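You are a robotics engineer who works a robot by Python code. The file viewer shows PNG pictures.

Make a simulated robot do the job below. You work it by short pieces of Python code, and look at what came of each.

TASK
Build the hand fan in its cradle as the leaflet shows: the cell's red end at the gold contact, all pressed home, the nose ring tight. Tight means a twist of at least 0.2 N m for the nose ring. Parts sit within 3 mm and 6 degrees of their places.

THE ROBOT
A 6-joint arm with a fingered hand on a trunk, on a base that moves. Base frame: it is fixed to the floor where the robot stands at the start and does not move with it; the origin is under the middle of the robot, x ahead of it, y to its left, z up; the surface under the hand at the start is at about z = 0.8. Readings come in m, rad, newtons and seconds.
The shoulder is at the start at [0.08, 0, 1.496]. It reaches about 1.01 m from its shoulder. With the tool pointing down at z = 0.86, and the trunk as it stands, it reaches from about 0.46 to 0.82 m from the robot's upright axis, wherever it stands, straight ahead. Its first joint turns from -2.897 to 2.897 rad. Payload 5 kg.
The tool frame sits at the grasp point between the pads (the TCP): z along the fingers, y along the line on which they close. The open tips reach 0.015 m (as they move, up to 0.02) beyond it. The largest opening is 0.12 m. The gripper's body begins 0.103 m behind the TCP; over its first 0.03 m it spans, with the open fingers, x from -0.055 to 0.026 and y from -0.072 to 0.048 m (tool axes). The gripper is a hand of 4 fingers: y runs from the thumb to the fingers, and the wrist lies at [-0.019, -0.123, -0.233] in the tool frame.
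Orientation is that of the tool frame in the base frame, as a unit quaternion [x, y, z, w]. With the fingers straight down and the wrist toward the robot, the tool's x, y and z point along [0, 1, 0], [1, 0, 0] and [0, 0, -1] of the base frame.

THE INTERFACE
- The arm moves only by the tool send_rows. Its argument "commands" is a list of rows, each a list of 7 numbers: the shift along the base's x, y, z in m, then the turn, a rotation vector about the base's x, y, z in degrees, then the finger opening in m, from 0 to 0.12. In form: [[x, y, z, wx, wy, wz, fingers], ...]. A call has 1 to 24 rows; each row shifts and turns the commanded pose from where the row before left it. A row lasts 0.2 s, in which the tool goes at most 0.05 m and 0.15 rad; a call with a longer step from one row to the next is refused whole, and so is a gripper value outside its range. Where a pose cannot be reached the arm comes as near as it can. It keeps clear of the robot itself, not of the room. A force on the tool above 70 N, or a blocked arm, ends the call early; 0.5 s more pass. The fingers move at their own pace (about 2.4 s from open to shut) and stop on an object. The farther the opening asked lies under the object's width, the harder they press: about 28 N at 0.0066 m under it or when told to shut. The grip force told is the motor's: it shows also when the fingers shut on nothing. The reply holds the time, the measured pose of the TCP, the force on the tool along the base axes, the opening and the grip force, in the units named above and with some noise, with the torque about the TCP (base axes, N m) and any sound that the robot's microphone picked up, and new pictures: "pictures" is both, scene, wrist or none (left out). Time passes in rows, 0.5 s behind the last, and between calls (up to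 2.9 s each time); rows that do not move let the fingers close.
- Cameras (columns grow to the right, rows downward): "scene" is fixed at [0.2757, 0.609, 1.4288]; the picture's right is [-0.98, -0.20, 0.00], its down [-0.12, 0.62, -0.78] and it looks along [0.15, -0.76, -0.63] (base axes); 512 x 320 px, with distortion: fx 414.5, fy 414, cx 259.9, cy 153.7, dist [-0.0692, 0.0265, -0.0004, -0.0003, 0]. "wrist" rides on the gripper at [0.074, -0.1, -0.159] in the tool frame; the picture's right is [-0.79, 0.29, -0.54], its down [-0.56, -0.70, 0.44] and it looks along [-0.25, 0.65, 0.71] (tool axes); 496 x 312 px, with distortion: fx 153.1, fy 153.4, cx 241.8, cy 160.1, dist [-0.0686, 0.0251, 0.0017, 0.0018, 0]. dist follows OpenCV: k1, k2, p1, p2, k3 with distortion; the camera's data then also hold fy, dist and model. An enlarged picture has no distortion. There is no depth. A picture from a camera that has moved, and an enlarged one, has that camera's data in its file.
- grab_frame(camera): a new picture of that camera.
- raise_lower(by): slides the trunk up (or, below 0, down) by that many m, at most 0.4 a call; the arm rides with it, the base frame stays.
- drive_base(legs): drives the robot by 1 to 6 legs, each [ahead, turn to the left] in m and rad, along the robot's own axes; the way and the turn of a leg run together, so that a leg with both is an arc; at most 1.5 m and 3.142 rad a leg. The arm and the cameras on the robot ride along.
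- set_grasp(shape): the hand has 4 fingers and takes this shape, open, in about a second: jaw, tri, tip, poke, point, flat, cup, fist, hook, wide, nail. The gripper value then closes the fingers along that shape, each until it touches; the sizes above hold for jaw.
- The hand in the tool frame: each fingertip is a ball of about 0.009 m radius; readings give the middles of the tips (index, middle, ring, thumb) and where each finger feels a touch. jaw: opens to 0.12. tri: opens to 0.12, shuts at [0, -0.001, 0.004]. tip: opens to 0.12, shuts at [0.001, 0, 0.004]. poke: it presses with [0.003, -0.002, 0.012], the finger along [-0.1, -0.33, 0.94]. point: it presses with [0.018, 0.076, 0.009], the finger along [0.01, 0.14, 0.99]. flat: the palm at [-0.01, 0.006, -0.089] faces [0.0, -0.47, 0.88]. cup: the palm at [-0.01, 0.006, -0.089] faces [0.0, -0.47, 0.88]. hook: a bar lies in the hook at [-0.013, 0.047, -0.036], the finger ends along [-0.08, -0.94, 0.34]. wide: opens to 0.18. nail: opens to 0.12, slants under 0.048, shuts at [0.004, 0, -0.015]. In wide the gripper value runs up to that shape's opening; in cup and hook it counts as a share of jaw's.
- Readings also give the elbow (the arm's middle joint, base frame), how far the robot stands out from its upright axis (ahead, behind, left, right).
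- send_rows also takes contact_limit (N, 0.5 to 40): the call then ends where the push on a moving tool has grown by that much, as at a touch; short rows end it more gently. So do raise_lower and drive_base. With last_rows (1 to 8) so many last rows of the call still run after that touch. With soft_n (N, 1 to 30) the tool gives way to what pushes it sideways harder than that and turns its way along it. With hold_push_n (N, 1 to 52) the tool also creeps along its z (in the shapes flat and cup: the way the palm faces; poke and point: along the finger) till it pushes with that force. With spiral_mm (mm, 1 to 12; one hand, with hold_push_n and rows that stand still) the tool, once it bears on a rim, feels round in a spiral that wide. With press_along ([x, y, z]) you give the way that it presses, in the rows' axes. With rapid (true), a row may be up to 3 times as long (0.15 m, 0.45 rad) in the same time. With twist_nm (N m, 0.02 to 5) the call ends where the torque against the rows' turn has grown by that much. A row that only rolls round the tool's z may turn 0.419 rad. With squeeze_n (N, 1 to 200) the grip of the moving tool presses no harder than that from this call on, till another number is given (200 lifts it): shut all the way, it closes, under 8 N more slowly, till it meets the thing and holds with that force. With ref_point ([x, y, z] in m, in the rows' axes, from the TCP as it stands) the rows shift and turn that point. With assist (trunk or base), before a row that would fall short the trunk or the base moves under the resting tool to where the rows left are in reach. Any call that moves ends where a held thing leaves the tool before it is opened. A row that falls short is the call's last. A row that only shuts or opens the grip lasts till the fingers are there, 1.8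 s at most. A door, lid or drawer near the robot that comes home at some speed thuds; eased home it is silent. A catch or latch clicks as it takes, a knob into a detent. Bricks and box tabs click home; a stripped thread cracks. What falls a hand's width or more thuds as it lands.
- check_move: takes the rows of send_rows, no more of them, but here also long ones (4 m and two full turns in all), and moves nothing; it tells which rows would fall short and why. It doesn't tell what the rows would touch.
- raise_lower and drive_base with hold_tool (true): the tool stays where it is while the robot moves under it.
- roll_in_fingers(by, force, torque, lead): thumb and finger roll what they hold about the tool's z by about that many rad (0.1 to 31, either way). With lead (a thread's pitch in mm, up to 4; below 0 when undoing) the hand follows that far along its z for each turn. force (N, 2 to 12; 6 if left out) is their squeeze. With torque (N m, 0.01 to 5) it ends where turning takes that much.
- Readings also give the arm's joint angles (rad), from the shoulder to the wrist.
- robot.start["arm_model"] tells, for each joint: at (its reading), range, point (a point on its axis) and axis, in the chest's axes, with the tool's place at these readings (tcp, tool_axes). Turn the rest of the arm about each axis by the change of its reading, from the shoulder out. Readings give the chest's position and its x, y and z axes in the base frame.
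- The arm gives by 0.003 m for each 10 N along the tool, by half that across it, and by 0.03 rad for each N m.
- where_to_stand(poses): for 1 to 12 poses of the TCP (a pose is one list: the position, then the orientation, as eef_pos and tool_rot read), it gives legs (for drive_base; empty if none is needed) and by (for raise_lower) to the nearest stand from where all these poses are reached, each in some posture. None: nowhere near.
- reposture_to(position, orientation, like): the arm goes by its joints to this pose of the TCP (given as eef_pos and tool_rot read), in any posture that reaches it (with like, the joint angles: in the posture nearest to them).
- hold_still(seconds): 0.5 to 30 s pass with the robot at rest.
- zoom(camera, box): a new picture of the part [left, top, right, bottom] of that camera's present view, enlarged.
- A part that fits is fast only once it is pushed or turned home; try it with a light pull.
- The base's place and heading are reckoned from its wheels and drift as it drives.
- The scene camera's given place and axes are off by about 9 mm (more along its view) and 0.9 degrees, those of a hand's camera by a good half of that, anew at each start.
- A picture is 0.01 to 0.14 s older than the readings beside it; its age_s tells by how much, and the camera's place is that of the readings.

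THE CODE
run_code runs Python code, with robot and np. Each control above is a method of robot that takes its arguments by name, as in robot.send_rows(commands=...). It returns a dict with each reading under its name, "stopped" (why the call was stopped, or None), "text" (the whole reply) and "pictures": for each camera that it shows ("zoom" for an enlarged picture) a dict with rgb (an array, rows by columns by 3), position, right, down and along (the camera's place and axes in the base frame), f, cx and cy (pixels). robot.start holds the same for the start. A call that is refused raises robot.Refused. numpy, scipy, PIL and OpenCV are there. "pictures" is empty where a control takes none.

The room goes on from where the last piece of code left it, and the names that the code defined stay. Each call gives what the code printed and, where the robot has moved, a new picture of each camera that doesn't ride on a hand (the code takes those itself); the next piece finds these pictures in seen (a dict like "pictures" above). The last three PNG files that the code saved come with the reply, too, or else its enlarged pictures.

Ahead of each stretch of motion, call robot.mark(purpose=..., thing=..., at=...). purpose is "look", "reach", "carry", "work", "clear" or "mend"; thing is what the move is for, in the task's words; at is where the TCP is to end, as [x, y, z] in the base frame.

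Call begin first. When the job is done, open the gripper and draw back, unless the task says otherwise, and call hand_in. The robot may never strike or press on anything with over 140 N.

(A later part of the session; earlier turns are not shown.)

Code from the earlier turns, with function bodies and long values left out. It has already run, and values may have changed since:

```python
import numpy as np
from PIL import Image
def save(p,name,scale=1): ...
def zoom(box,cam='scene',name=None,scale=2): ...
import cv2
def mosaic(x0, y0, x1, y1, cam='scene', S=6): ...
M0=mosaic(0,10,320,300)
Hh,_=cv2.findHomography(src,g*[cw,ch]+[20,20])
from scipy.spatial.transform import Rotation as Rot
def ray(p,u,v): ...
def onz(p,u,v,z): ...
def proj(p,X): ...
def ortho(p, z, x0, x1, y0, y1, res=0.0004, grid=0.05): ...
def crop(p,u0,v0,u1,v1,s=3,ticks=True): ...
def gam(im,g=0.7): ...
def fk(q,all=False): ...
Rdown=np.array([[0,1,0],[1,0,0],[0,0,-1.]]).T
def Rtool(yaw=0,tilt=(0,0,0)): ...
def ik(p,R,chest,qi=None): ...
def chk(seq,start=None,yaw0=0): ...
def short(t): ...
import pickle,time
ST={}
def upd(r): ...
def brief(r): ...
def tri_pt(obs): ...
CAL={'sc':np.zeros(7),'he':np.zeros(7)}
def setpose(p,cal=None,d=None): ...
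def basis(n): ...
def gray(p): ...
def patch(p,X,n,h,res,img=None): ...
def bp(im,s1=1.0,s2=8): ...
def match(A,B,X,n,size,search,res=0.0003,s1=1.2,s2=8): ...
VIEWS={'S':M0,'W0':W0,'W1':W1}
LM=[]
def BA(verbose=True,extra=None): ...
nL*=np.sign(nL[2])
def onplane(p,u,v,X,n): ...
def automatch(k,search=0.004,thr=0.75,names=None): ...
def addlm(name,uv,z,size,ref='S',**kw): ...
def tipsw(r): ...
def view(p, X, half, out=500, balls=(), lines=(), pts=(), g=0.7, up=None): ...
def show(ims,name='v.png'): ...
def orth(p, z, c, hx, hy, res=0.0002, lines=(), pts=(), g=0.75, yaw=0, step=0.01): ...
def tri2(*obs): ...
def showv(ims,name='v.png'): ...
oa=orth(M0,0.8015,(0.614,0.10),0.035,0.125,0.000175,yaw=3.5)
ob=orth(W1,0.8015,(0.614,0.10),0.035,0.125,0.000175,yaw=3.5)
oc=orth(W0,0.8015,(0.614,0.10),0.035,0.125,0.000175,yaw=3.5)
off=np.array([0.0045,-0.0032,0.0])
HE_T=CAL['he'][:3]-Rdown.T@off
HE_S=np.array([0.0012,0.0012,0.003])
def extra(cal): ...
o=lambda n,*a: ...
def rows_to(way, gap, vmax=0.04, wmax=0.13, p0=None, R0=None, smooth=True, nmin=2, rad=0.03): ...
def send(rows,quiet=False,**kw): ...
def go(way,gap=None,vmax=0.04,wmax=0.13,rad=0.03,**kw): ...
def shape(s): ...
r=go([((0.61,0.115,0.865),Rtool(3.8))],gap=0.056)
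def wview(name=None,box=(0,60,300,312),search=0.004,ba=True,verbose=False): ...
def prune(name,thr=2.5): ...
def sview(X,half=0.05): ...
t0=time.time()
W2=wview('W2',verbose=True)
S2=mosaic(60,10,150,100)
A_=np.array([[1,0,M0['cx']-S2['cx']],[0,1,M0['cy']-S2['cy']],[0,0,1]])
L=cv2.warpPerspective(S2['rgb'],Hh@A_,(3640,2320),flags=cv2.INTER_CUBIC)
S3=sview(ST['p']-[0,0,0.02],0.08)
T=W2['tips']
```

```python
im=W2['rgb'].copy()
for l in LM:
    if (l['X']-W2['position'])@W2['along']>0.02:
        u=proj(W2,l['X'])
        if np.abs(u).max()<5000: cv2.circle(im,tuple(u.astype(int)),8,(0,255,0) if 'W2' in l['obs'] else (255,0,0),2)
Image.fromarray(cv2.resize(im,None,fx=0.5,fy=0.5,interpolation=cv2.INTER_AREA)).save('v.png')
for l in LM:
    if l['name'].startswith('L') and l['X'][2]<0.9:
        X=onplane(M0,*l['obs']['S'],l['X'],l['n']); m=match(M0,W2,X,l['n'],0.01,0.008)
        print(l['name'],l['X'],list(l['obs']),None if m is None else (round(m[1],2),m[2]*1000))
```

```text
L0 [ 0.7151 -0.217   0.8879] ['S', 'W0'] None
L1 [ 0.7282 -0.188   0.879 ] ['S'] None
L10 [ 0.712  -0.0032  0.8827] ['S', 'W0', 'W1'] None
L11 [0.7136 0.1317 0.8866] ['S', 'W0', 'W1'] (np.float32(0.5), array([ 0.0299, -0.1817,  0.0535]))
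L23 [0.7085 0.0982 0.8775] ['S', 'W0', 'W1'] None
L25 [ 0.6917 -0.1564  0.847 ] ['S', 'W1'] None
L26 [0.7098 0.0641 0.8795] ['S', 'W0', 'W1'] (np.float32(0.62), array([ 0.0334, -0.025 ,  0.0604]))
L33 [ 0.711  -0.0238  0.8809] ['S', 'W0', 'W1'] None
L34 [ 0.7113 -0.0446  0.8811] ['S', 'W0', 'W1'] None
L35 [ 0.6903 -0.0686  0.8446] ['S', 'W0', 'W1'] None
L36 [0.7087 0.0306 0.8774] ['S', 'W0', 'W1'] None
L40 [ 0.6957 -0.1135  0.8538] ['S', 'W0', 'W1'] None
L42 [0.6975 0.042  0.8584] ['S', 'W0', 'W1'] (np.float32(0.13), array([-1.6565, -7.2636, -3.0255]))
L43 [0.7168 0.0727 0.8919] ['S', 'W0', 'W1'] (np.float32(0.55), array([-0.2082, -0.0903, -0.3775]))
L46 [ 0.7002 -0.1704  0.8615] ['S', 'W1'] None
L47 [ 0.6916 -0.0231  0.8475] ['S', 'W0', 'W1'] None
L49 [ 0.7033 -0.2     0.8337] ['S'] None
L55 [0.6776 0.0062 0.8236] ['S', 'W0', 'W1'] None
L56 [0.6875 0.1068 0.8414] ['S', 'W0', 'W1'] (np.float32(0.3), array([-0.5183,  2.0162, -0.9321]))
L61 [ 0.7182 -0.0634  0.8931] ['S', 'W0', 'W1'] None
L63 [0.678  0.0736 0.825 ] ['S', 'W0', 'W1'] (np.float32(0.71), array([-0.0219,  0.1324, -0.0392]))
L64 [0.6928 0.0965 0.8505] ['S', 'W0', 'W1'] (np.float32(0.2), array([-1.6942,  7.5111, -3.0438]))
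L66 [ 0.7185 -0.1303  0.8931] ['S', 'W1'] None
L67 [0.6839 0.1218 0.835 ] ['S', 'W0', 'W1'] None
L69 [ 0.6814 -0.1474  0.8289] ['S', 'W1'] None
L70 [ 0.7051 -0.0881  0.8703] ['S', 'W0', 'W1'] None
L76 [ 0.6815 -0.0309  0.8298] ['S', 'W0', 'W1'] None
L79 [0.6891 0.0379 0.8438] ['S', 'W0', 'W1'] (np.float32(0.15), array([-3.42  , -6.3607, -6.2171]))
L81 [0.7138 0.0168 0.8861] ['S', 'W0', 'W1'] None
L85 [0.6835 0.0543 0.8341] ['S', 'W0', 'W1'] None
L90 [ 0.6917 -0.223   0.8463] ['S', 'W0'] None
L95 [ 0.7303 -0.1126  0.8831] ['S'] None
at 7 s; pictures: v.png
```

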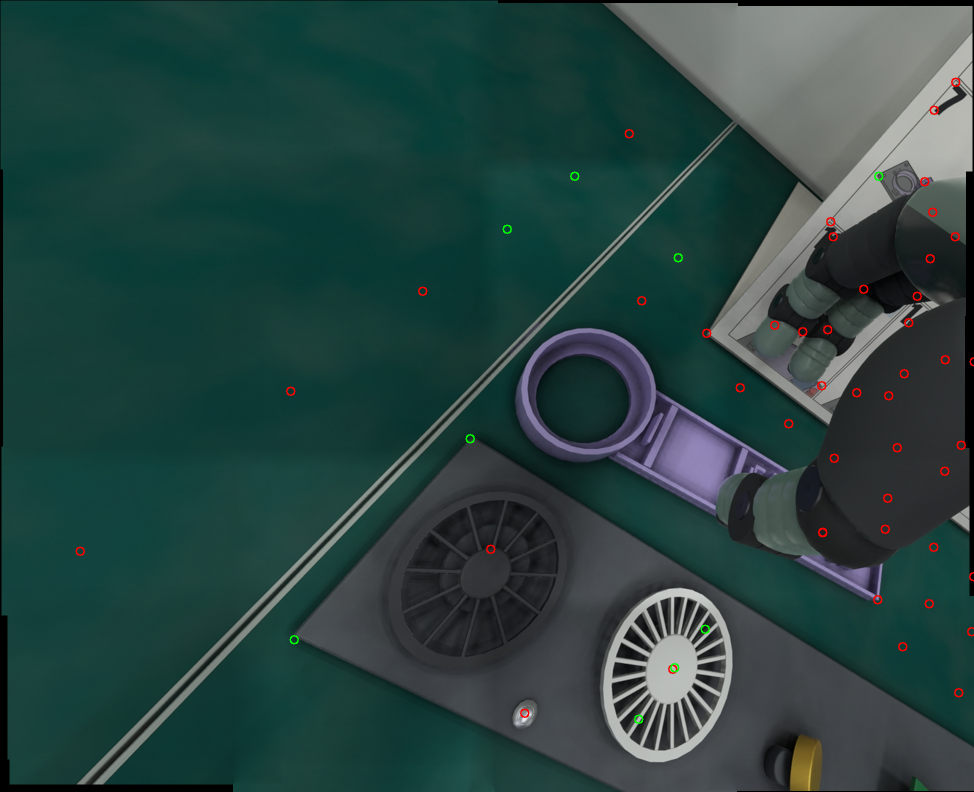

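```python
_BA=BA
def BA(verbose=True,extra=extra):
    tr=[l for l in LM if len(l['obs'])>=2]; A=np.array([l['X'] for l in tr])
    _BA(verbose,extra); B=np.array([l['X'] for l in tr])
    w=np.linalg.norm(B-A-np.median(B-A,0),axis=1)<0.02
    Af=np.linalg.lstsq(np.c_[A[w],np.ones(w.sum())],B[w],rcond=None)[0]
    for l in LM:
        if len(l['obs'])<2: l['X']=np.r_[l['X'],1]@Af
for l in LM:
    if len(l['obs'])<2 and l.get('auto'):
        if l['name'].startswith('L'): l['X']=onplane(M0,*l['obs']['S'],[m for m in LM if m['name']=='L10'][0]['X'],nL)
        else: l['X']=onz(M0,*l['obs']['S'],0.8041+(l['X'][2]-0.7935)*0.97)
for k in ['W0','W1','W2']: print(automatch(k,0.003))
BA(False)
for k in ['W0','W1','W2']: prune(k)
BA()
def lmX(n): return [l['X'] for l in LM if l['name']==n][0]
zt=lmX('mat5')[2]; print(zt)
oa=orth(M0,zt+0.0085,(0.606,0.10),0.035,0.125,0.000175,yaw=3.5); ob=orth(W2,zt+0.0085,(0.606,0.10),0.035,0.125,0.000175,yaw=3.5)
showv([oa,ob])
```

```text
83
92
9
cost 96 n 690 sc [-10.0381 -23.8573  -5.6508   7.8107   5.4856  -2.0967   0.4021] he [ 6.1485 -0.4951 -0.8543 10.7988  3.5185 -0.9048  0.8161]
  S 116 med 0.09 max 2.9 []
  W0 93 med 0.11 max 3.3 [-0.73  0.95 -0.03  0.71 -0.21  0.43]
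  W1 105 med 0.15 max 9.4 [-0.1  -0.21 -0.08 -0.08  0.34  0.45]
  W2 9 med 0.27 max 3.3 [ 0.24  0.42  0.16 -0.12 -0.01 -0.88]
0.8039682440785978
at 7 s; pictures: v.png
```

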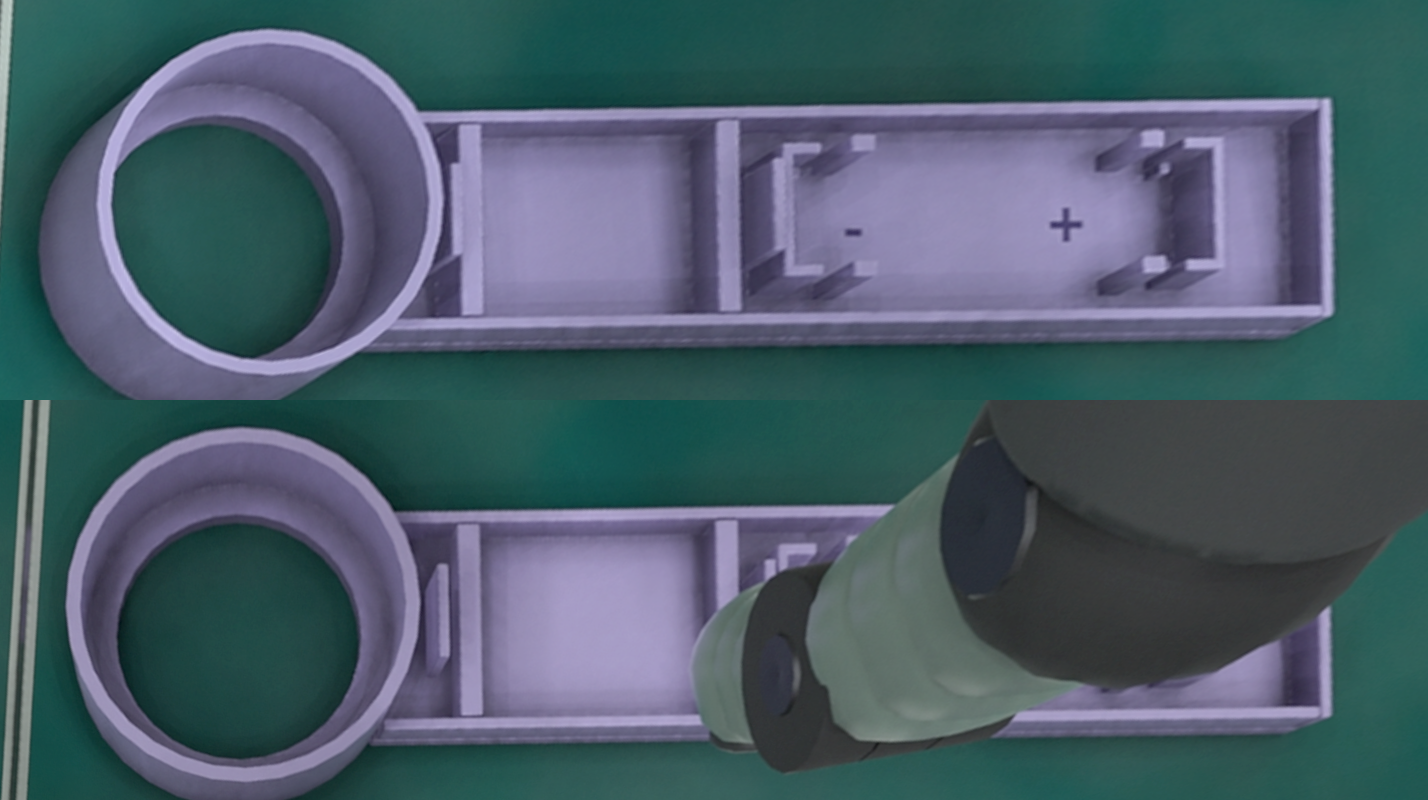

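```python
G=oa['w'](645,216.5); print(G)
Rg=Rtool(4.3)@Rot.from_euler('x',0,degrees=True).as_matrix(); Rg=Rot.from_rotvec(Rtool(4.3)[:,0]*np.radians(-2)).as_matrix()@Rg
tg=np.array([G[0],G[1],0.828])-Rg[:,1]*(-0.0008)
robot.mark(purpose='reach',thing='back shell',at=[float(G[0]),float(G[1]),0.818])
r=go([(tg,Rg)],vmax=0.015)
r=go([ST['p']*[0,0,1]+[tg[0],tg[1],-0.018]],vmax=0.002,contact_limit=2.5)
print(r['fingertips']); print(tipsw(r))
S3=sview(ST['p'],0.06); T=tipsw(r)
W=wview(box=(120,130,260,270))
show([view(S3,ST['p']-[0,0,0.01],0.05,600,balls=T),view(W,ST['p']-[0,0,0.01],0.05,600,balls=T)])
```

```text
[0.6024 0.1119 0.8125]
t 8.4 p [0.6037, 0.1115, 0.8284] rv [ 0.16 -2.43  3.97] F [0.0, 0.9, 0.9] T [0.0, 0.01, 0.01] gap 0.0555 gf 0.0 STOP: None
   | joints allow a turn about the tool's z of: [1.396, -1.222]
t 10.8 p [0.6018, 0.1118, 0.8167] rv [ 0.16 -2.27  3.81] F [0.7, 0.1, 0.1] T [0.02, 0.01, -0.01] gap 0.0555 gf 0.0 STOP: stopped in row 9: the force on the tool changed by as much as was asked; the commanded pose now lies on the row's line, as far along as the tool got
   | touch: [-, -, -, [0.004, -0.0448, 0.0112]]
   | joints allow a turn about the tool's z of: [1.222, -1.222]
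   | stopped in row 9: the force on the tool changed by as much as was asked; the commanded pose now lies on the row's line, as far along as the tool got
[[0.0106, 0.0371, 0.0047], [-0.01, 0.0368, 0.0056], [-0.0329, -0.0077, -0.0654], [0.0001, -0.0386, 0.003]]
[[0.6383 0.1249 0.8135]
 [0.6394 0.1043 0.8125]
 [0.5937 0.0782 0.8817]
 [0.5634 0.1094 0.8122]]
at 11 s; pictures: scene, v.png
```

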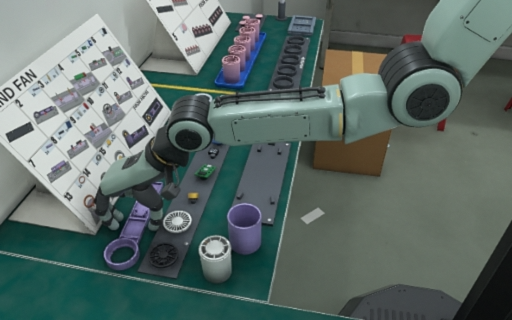

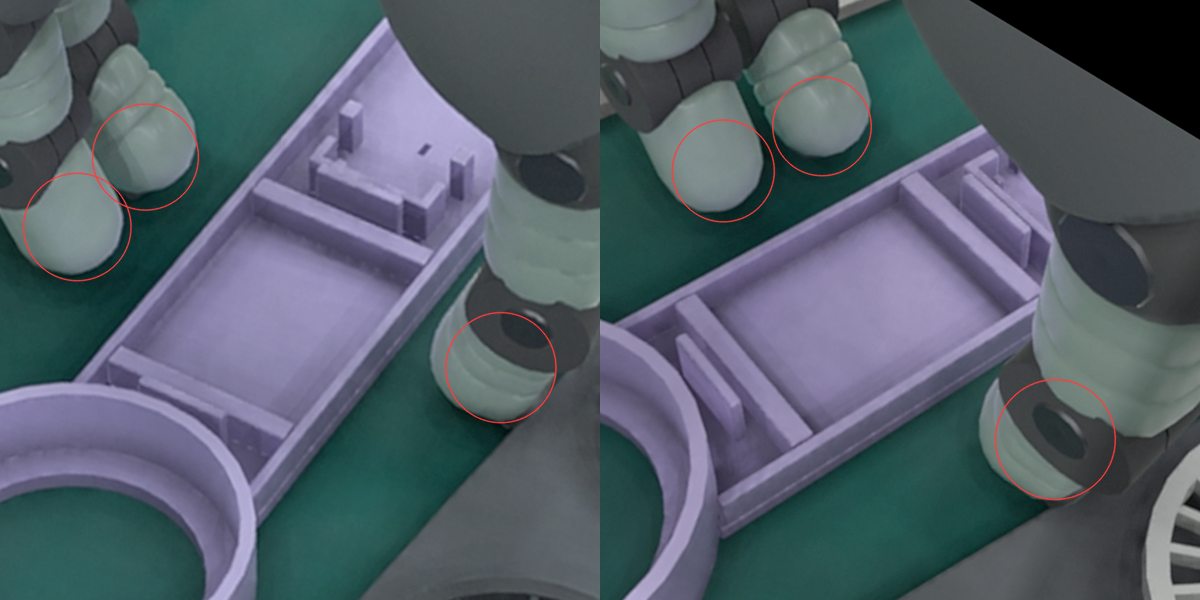

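```python
r=send([[0.0006,0,0.0005,0,0,0.2,0.050],[0.0006,0,0,0,0,0.2,0.046]])
r=send([[0,0,-0.001,0,0,0,0.046]]*7,contact_limit=2.5)
print(r['fingertips']); print(tipsw(r))
```

```text
t 11.7 p [0.6022, 0.112, 0.8172] rv [ 0.16 -2.27  4.46] F [0.7, -0.4, -0.1] T [0.02, -0.03, 0.02] gap 0.0419 gf 0.1 STOP: None
   | joints allow a turn about the tool's z of: [1.222, -1.222]
t 12.7 p [0.6035, 0.1122, 0.8162] rv [ 0.16 -2.27  4.46] F [-0.2, 0.5, 0.2] T [-0.01, -0.01, 0.0] gap 0.0467 gf 0.1 STOP: stopped in row 2: the force on the tool changed by as much as was asked; the commanded pose now lies on the row's line, as far along as the tool got
   | joints allow a turn about the tool's z of: [1.222, -1.222]
   | stopped in row 2: the force on the tool changed by as much as was asked; the commanded pose now lies on the row's line, as far along as the tool got
[[0.0111, 0.0323, 0.0053], [-0.0124, 0.0312, 0.0038], [-0.0334, -0.0075, -0.066], [-0.0002, -0.0328, 0.0032]]
[[0.635  0.1258 0.8122]
 [0.6357 0.1023 0.8136]
 [0.596  0.078  0.8818]
 [0.571  0.1095 0.8117]]
at 13 s; pictures: scene
```

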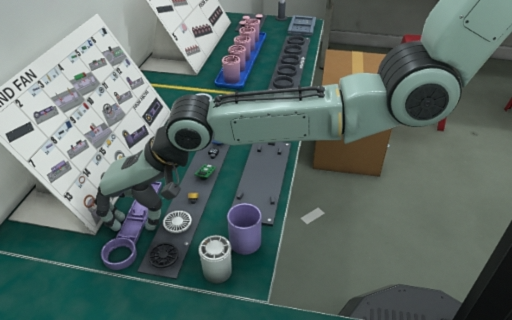

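```python
def look(X=None,half=0.05,out=600,balls=True,lines=(),pts=(),name='v.png',g=0.7):
    global S,W
    X=ST['p'] if X is None else np.array(X,float)
    S=sview(X,half*1.15)
    W=dict(tool_p=ST['p'].copy(),tool_R=ST['R'].copy(),f=153.1,cx=241.8,cy=160.1); setpose(W)
    u=proj(W,X); hp=half*1.3*153.1/((X-W['position'])@W['along'])+3
    un=(u-[241.8,160.1])/153.1; r2=min(un@un,2); u=un*(1-0.0686*r2+0.0251*r2*r2)*153.1+[241.8,160.1]
    x0=min(u[0]-hp,u[0]-41); y0=min(u[1]-hp,u[1]-26)
    W=wview(box=(max(0,x0),max(0,y0),min(490,max(u[0]+hp-6,x0+1)),min(306,max(u[1]+hp-4,y0+1))))
    T=tipsw(ST['r']) if balls else ()
    qs=[view(S,X,half,out,balls=T,lines=lines,pts=pts,g=g),view(W,X,half,out,balls=T,lines=lines,pts=pts,g=g)]
    if name: show(qs,name)
    return qs
qs=look(ST['p']-[0,0,0.01],0.05)
S=sview((0.606,0.10,0.81),0.12)
o1=orth(S,zt+0.0085,(0.606,0.10),0.04,0.125,0.00025,yaw=3.5); o0=orth(M0,zt+0.0085,(0.606,0.10),0.04,0.125,0.00025,yaw=3.5)
showv([o0,o1],'o.png')
```

```text
at 13 s; pictures: v.png, o.png
```

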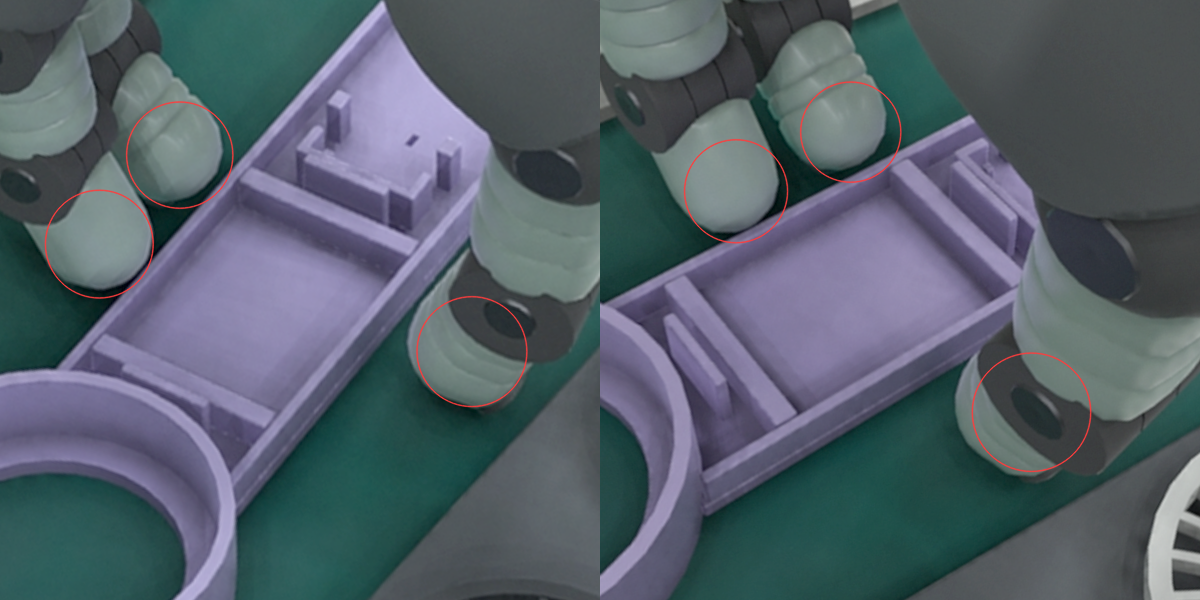

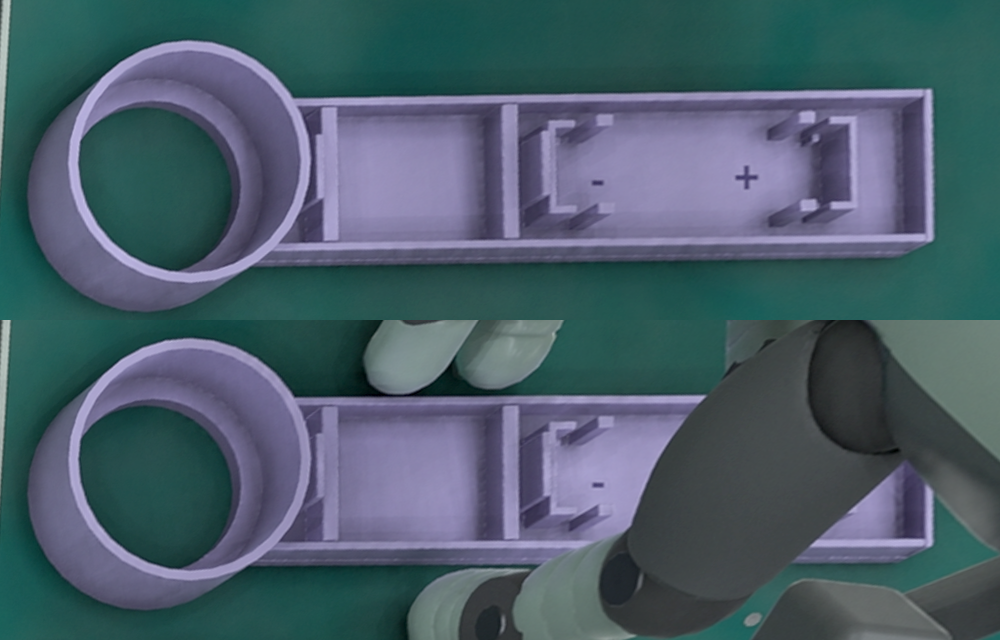

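```python
for l in LM:
    if l['name'] in('plus_',): l['gone']=True
r=send([[0,0,0.0004,0,0,0,0.040],[0,0,0,0,0,0,0.030],[0,0,0,0,0,0,0.02],[0,0,0,0,0,0,0.02]],squeeze_n=12)
print(r['fingertips']); print(tipsw(r))
qs=look(ST['p']-[0,0,0.01],0.05)
```

```text
t 14.4 p [0.6031, 0.1118, 0.8205] rv [ 0.16 -2.59  4.3 ] F [1.1, 0.9, 4.5] T [0.0, -0.01, -0.03] gap 0.0322 gf 5.4 STOP: None
   | mean force: [0.77, -0.16, 2.85]
   | touch: [[0.0111, 0.0201, 0.0111], [-0.0114, 0.0201, 0.0116], -, [-0.0001, -0.0172, 0.0089]]
   | joints allow a turn about the tool's z of: [1.222, -1.222]
[[0.0107, 0.0244, 0.0048], [-0.0104, 0.0253, 0.0039], [-0.0326, -0.0078, -0.0718], [-0.0001, -0.023, 0.0034]]
[[0.6268 0.1243 0.8168]
 [0.6293 0.1033 0.8177]
 [0.5945 0.0784 0.8918]
 [0.5803 0.11   0.8161]]
at 14 s; pictures: scene, v.png
```

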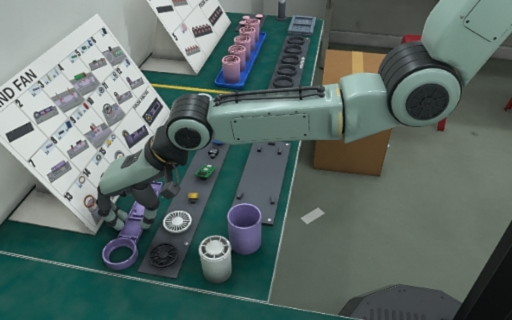

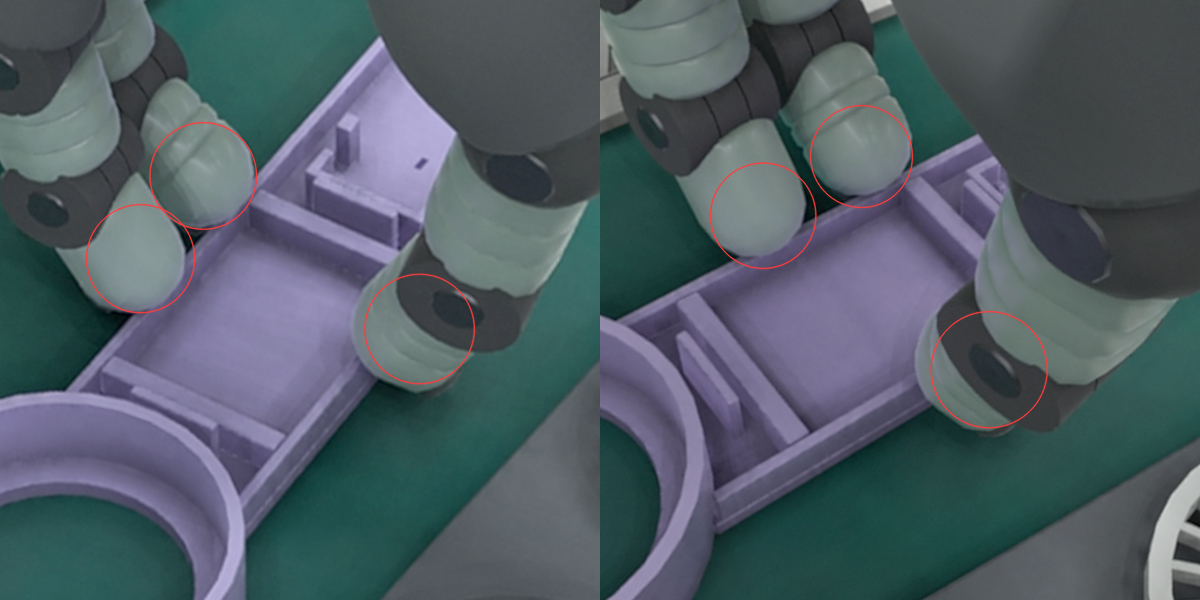

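```python
oa=orth(S,zt+0.0085,(0.6031,0.1118),0.03,0.05,0.000125,yaw=4.3); ob=orth(W,zt+0.0085,(0.6031,0.1118),0.03,0.05,0.000125,yaw=4.3)
show([oa,ob],'o.png')
robot.mark(purpose='mend',thing='back shell',at=[0.6035,0.112,0.8155])
r=send([[0,0,0,0,0,0,0.048]],squeeze_n=6)
r=send([[0,0,0,0,0,0,0.048]]*4,hold_push_n=4)
print(r['fingertips']); print(tipsw(r))
```

```text
t 15.9 p [0.6034, 0.1121, 0.8179] rv [ 0.16 -2.27  4.46] F [0.2, -0.7, 0.7] T [-0.01, 0.0, -0.03] gap 0.0458 gf 0.0 STOP: None
   | mean force: [0.41, 0.05, 1.74]
   | joints allow a turn about the tool's z of: [1.222, -1.222]
t 17.1 p [0.6048, 0.1122, 0.8157] rv [ 0.08 -2.03  4.3 ] F [-0.2, 0.1, 4.0] T [0.01, 0.15, -0.02] gap 0.0488 gf 0.1 STOP: None
   | mean force: [-0.38, -0.38, 2.95]
   | touch: [-, -, -, [0.0051, -0.0391, 0.015]]
   | joints allow a turn about the tool's z of: [1.222, -1.222]
[[0.0101, 0.032, 0.0053], [-0.0109, 0.0325, 0.0053], [-0.0329, -0.0081, -0.0658], [-0.0002, -0.035, 0.0029]]
[[0.6361 0.1247 0.8115]
 [0.6382 0.1038 0.8116]
 [0.5969 0.0786 0.8812]
 [0.57   0.1094 0.8116]]
at 17 s; pictures: scene, o.png
```

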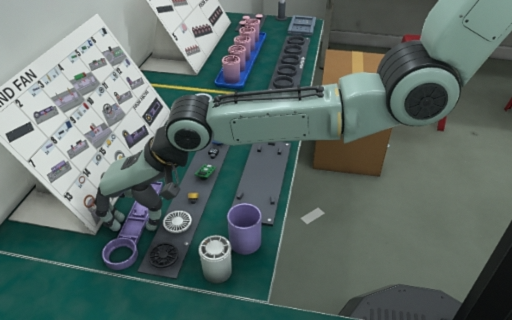

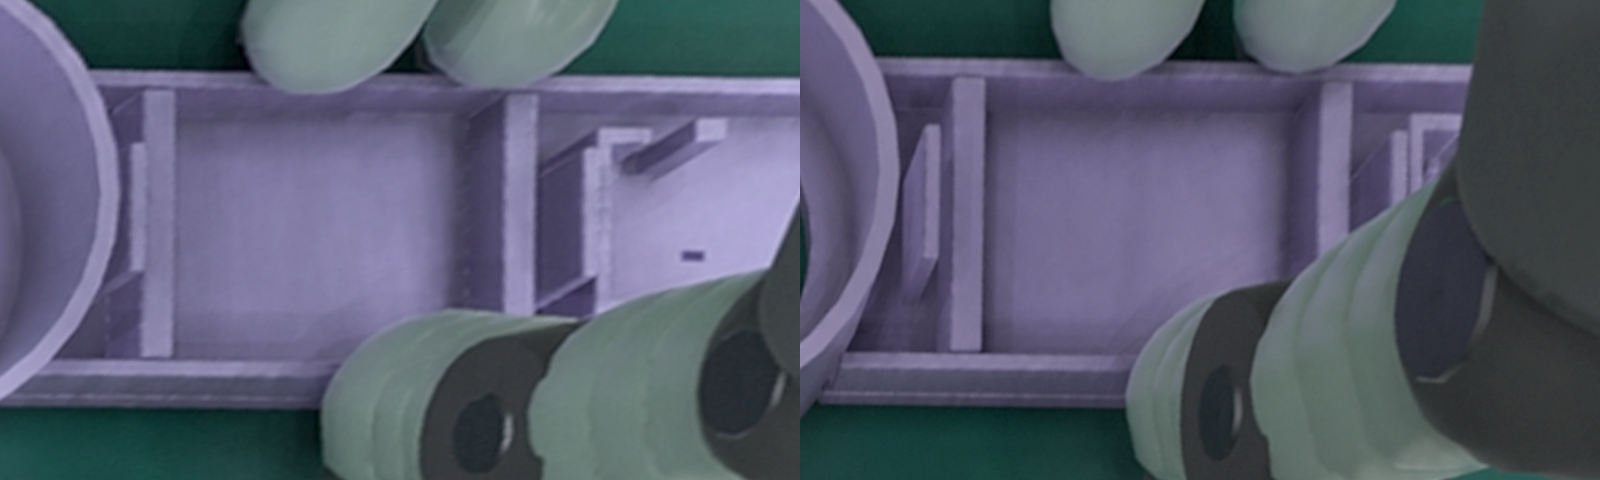

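```python
r=send([[0,0,-0.0006,0,1.0,0,0.048],[0,0,-0.0006,0,1.0,0,0.048],[0,0,0,0,0,0,0.044],[0,0,0,0,0,0,0.040],[0,0,0,0,0,0,0.036],[0,0,0,0,0,0,0.030],[0,0,0,0,0,0,0.030],[0,0,0,0,0,0,0.030]],hold_push_n=4,squeeze_n=6)
print(r['fingertips']); print(tipsw(r))
qs=look(ST['p']-[0,0,0.01],0.04,500)
```

```text
t 19.3 p [0.6038, 0.1125, 0.815] rv [ 0.49 -0.32  4.46] F [0.4, 0.9, 3.7] T [0.01, 0.06, -0.02] gap 0.0349 gf 6.3 STOP: None
   | mean force: [-0.72, 0.11, 4.15]
   | touch: [[0.0112, 0.0187, 0.0058], [-0.011, 0.0182, 0.0063], -, [0.0018, -0.0231, 0.0087]]
   | joints allow a turn about the tool's z of: [1.222, -1.047]
[[0.0112, 0.0259, 0.005], [-0.0114, 0.0255, 0.0039], [-0.0343, -0.0047, -0.0768], [0.0011, -0.0264, 0.0028]]
[[0.6288 0.1257 0.8102]
 [0.6301 0.1032 0.8112]
 [0.6014 0.0773 0.8915]
 [0.5774 0.1116 0.8121]]
at 19 s; pictures: scene, v.png
```

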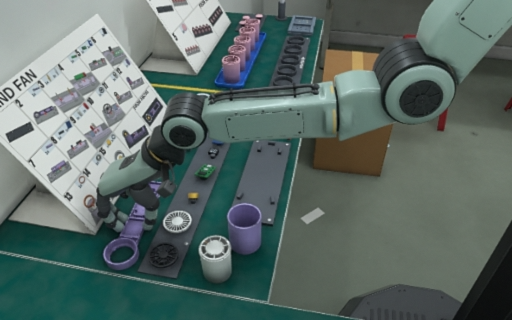

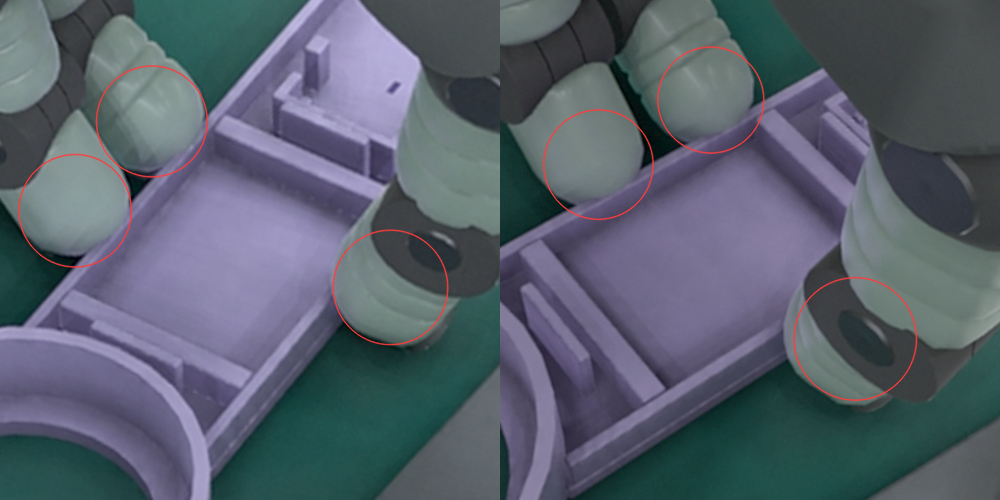

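```python
HE_T=CAL['he'][:3].copy(); HE_S=np.array([0.0015,0.0015,0.0002]); HE_T[2]+=0.0037
BA(); zt=lmX('mat5')[2]; print(zt)
setpose(S); setpose(W)
oa=orth(S,zt+0.0085,ST['p'],0.03,0.05,0.000125,yaw=4.46); ob=orth(W,zt+0.0085,ST['p'],0.03,0.05,0.000125,yaw=4.46)
show([oa,ob],'o.png')
oc=orth(M0,zt+0.006,(0.385,-0.072),0.055,0.145,0.0002,g=0.6)
show([oc],'c.png')
```

```text
cost 98 n 690 sc [ -9.2748 -23.7125  -9.1052   7.9244   5.6776  -2.07     0.4922] he [ 6.149   0.2961  2.8305 10.9572  3.6357 -0.9203  0.7803]
  S 116 med 0.09 max 2.9 []
  W0 93 med 0.11 max 3.3 [-0.7   0.94 -0.03  0.71 -0.18  0.42]
  W1 105 med 0.15 max 9.3 [-0.09 -0.22 -0.07 -0.08  0.34  0.45]
  W2 9 med 0.27 max 3.3 [ 0.23  0.44  0.16 -0.11 -0.01 -0.86]
0.8002023004408082
at 19 s; pictures: o.png, c.png
```

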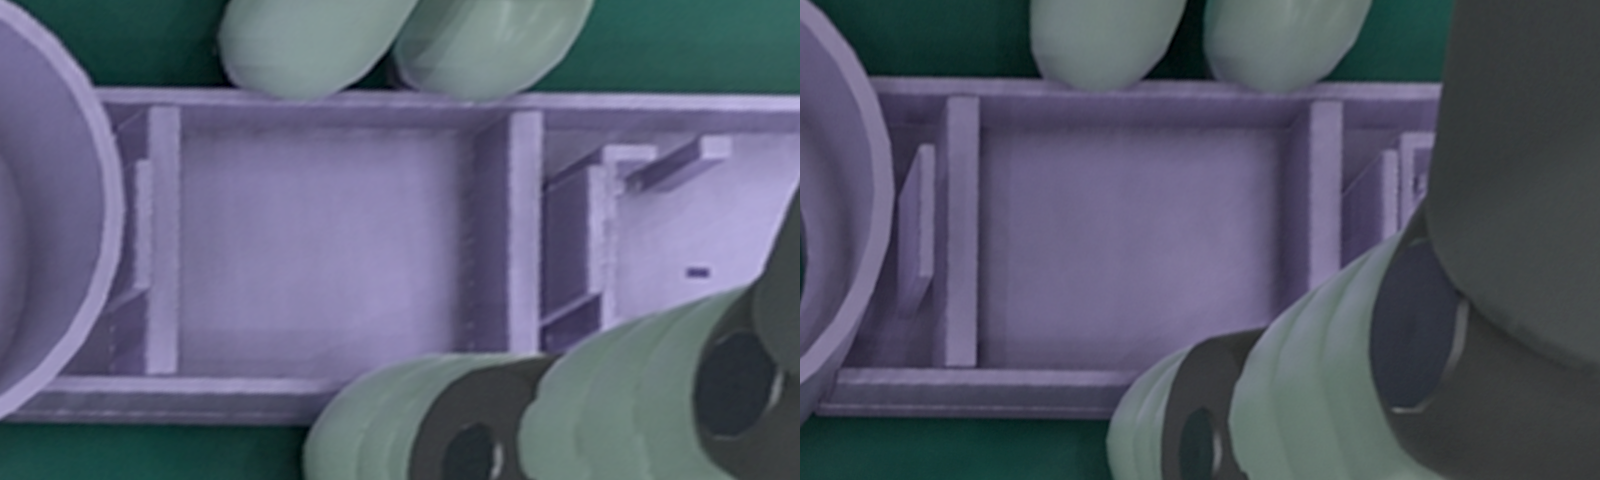

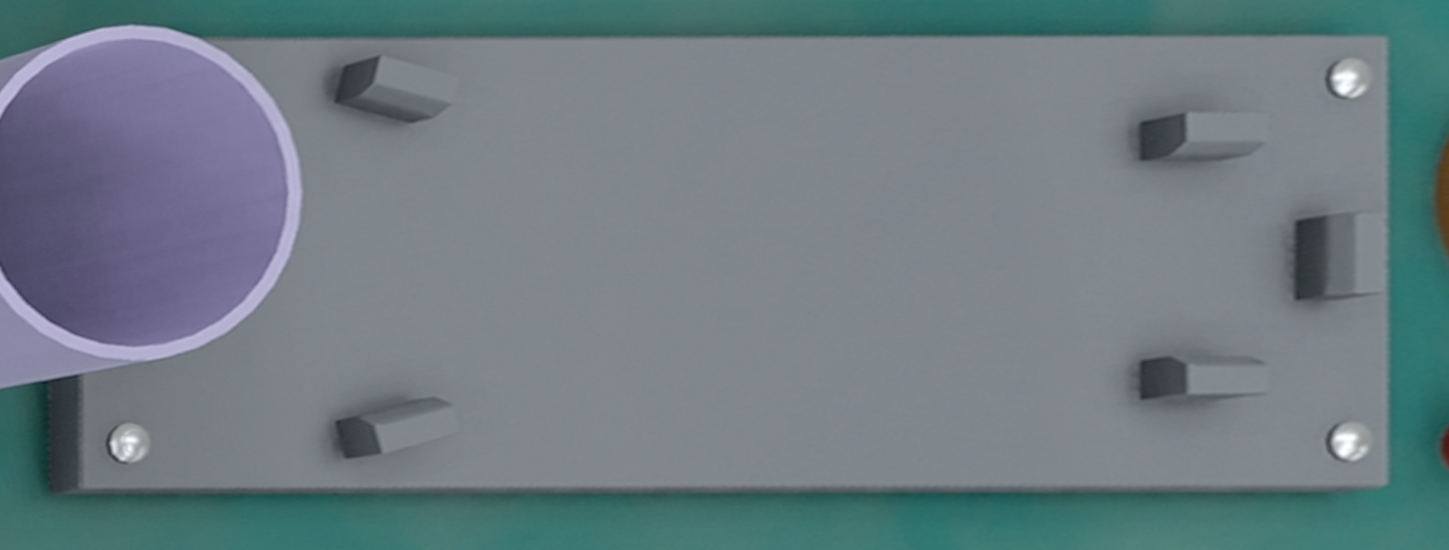

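```python
robot.mark(purpose='carry',thing='back shell',at=[0.3881,-0.0642,0.845])
g=0.030
r=send([[0,0,0.004,0,0,0,g],[0,0,0.008,0,0,0,g],[0,0,0.008,0,0,0,g]])
print(r['fingertips'])
qs=look(ST['p']-[0,0,0.01],0.05,500)
```

```text
t 20.7 p [0.6037, 0.1114, 0.8337] rv [ 0.49 -0.32  4.46] F [-0.2, -0.1, -0.5] T [0.01, 0.01, 0.05] gap 0.0299 gf 0.1 STOP: stopped in row 3: the held thing left the tool; the commanded pose is now the measured one
   | joints allow a turn about the tool's z of: [1.396, -1.222]
   | stopped in row 3: the held thing left the tool; the commanded pose is now the measured one
[[0.0109, 0.0243, 0.0047], [-0.01, 0.0238, 0.0043], [-0.0328, -0.0091, -0.0662], [0.0008, -0.0252, 0.0031]]
at 21 s; pictures: scene, v.png
```

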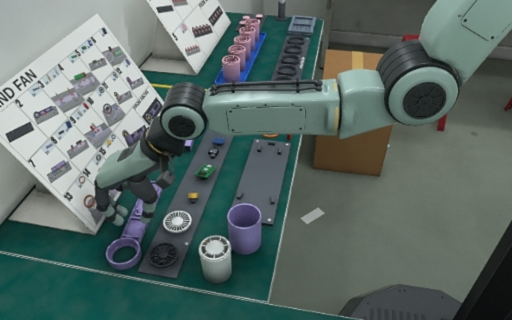

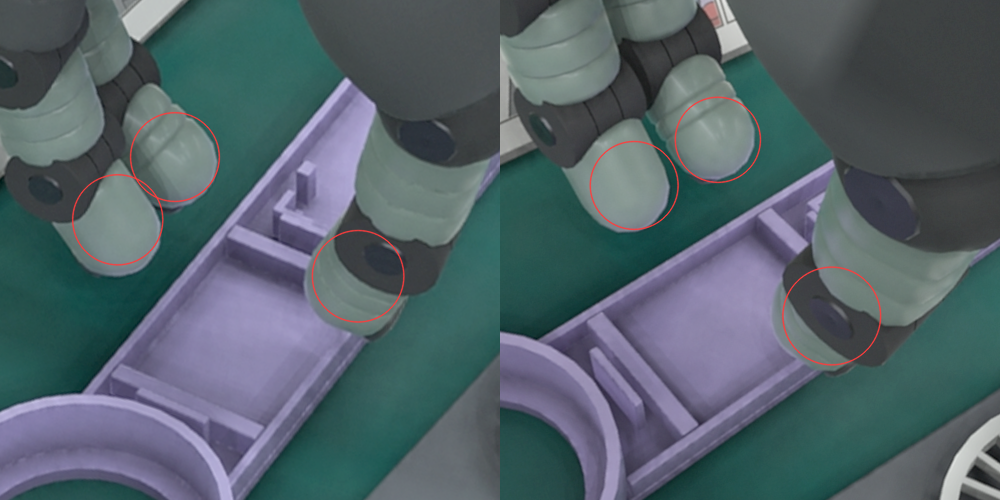

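```python
robot.mark(purpose='mend',thing='back shell',at=[0.59,0.112,0.865])
r=go([((0.588,0.112,0.865),Rtool(4))],gap=0.05)
shape('nail')
r=go([(0.600,0.112,0.84)],gap=0.048)
print(r['fingertips'])
qs=look(ST['p']-[0,0,0.0],0.05,600)
S=sview((0.606,0.10,0.81),0.12)
o1=orth(S,zt+0.0085,(0.606,0.10),0.04,0.125,0.0002,yaw=3.5); show([o1],'o.png')
```

```text
t 21.6 p [0.5868, 0.1126, 0.8646] rv [-0.08 -0.24  3.89] F [-0.3, 0.3, -0.4] T [0.0, -0.02, 0.0] gap 0.0487 gf 0.0 STOP: None
   | joints allow a turn about the tool's z of: [1.571, -1.571]
nail [[0.0002, 0.0692, 0.0029], [-0.013, -0.0034, -0.0536], [-0.0328, -0.0076, -0.0644], [0.0005, -0.0704, 0.0015]] 0.1149 [0.5874, 0.1134, 0.864]
t 23.4 p [0.6003, 0.1099, 0.8415] rv [-0.16 -0.16  3.97] F [-0.6, -0.4, -0.8] T [0.03, 0.01, 0.0] gap 0.0738 gf 0.1 STOP: None
   | joints allow a turn about the tool's z of: [1.396, -1.222]
[[-0.0005, 0.0413, 0.0015], [-0.0119, -0.0037, -0.0564], [-0.0328, -0.0076, -0.0644], [0.0013, -0.0503, 0.0041]]
at 24 s; pictures: scene, v.png, o.png
```

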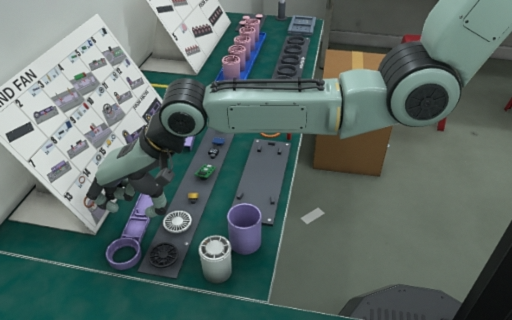

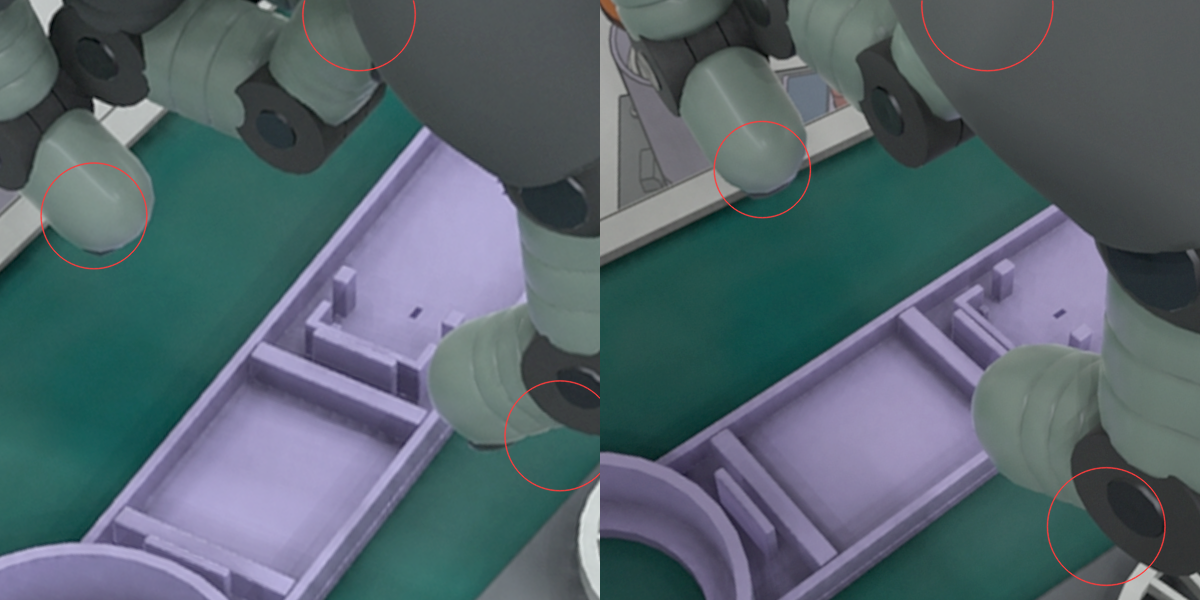

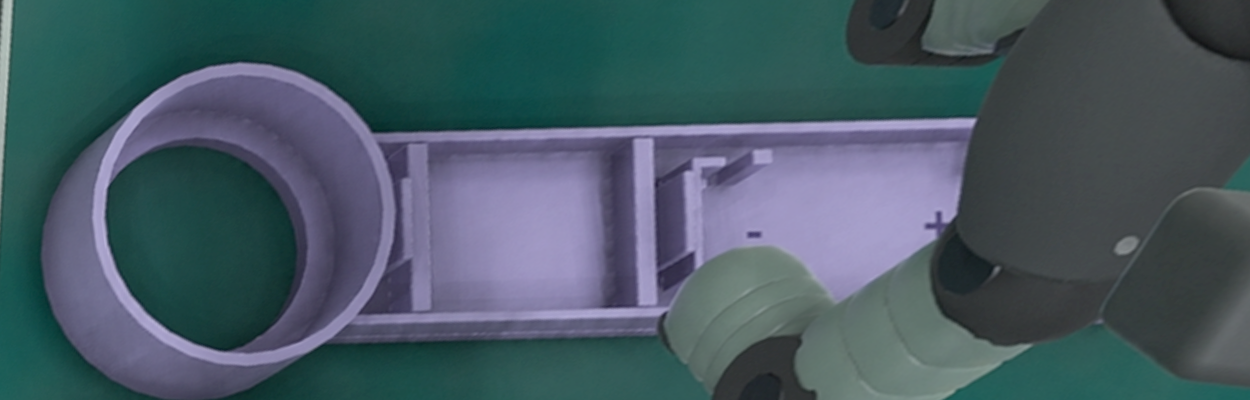

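```python
r=upd(robot.hold_still(seconds=0.5)); brief(r); print(r['fingertips']); T=tipsw(r); print(T)
qs=look(ST['p']-[0,0,0.0],0.05,600,name=None)
show([view(S,T[0],0.02,400,balls=T),view(S,T[3],0.02,400,balls=T),view(W,T[0],0.02,400,balls=T),view(W,T[3],0.02,400,balls=T)])
```

```text
t 24.3 p [0.6001, 0.1099, 0.8415] rv [-0.24 -0.08  3.97] F [0.5, 0.1, 0.0] T [0.0, 0.0, 0.02] gap 0.0483 gf 0.1 STOP: None
   | mean force: [-0.4, -0.44, -0.1]
[[0.0024, 0.0318, -0.015], [-0.011, -0.0038, -0.056], [-0.0328, -0.0094, -0.0657], [0.0015, -0.0343, -0.0143]]
[[0.6316 0.1146 0.8565]
 [0.597  0.0989 0.8975]
 [0.5929 0.0768 0.9073]
 [0.5658 0.1091 0.8557]]
at 24 s; pictures: scene, v.png
```

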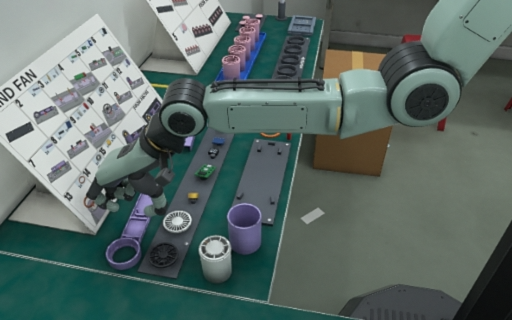

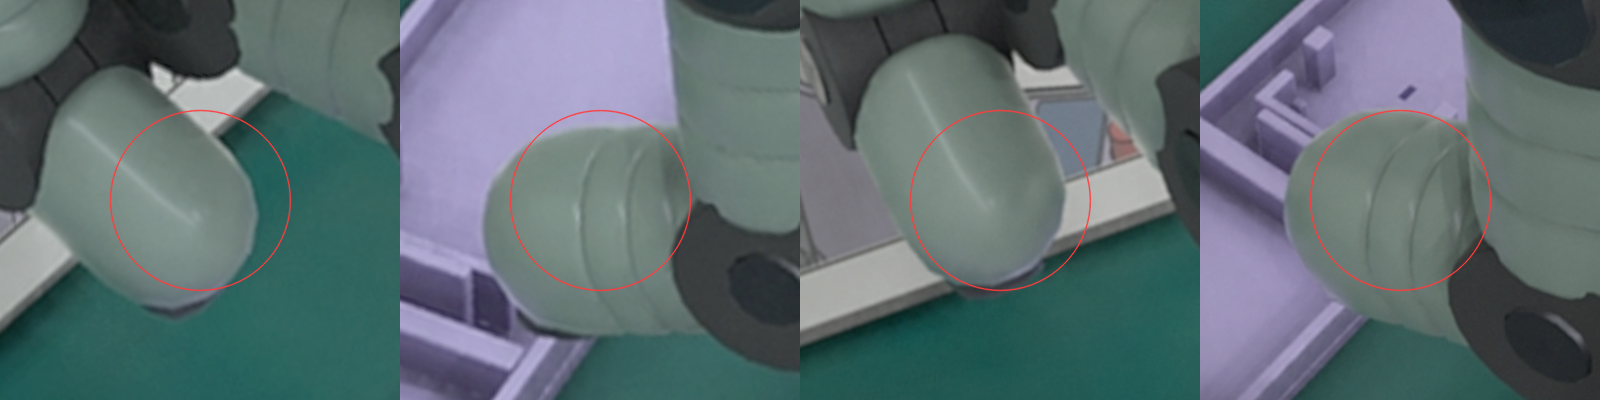

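```python
G=o1['w'](618,222); print(G)
Rg=Rtool(5.0); tg=G-Rg@np.array([0.002,-0.00125,0]); tg[2]=0.804
robot.mark(purpose='reach',thing='back shell',at=[float(x) for x in tg])
r=go([(tg+[0,0,0.022],Rg),tg],gap=0.048,vmax=0.012,rad=0.008)
r=send([[0,0,0,0,0,0,0.048]]*7,hold_push_n=3)
print(r['fingertips'])
qs=look(ST['p']+[0,0,0.01],0.04,500)
```

```text
[0.6015 0.1011 0.8087]
t 25.9 p [0.6032, 0.1002, 0.8036] rv [0.49 0.   4.94] F [-0.9, 0.1, -0.2] T [-0.01, 0.0, 0.01] gap 0.0484 gf 0.0 STOP: None
   | joints allow a turn about the tool's z of: [1.222, -1.047]
t 27.8 p [0.6025, 0.1008, 0.7996] rv [0.32 0.32 5.11] F [1.2, 0.6, 2.7] T [0.01, 0.23, -0.02] gap 0.0484 gf 0.1 STOP: None
   | mean force: [1.27, 0.23, 1.59]
   | touch: [-, -, -, [-0.0009, -0.0657, -0.0145]]
   | joints allow a turn about the tool's z of: [1.222, -1.047]
[[0.002, 0.0337, -0.0152], [-0.0114, -0.0037, -0.0556], [-0.0333, -0.0081, -0.0651], [0.0032, -0.0347, -0.0164]]
at 28 s; pictures: scene, v.png
```

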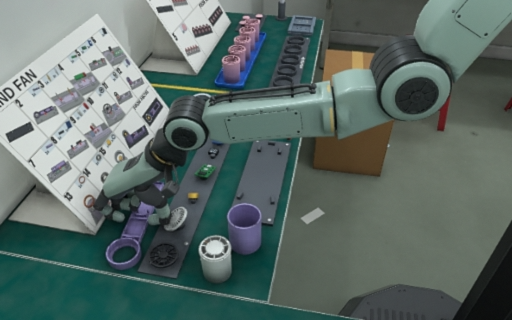

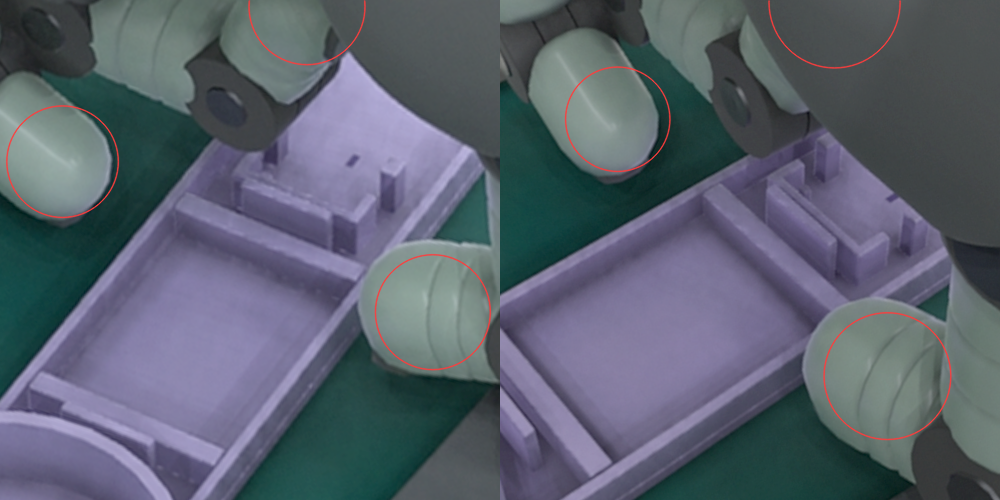

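```python
qs=look((0.54,0.095,0.815),0.055,700)
```

```text
at 28 s; pictures: v.png
```

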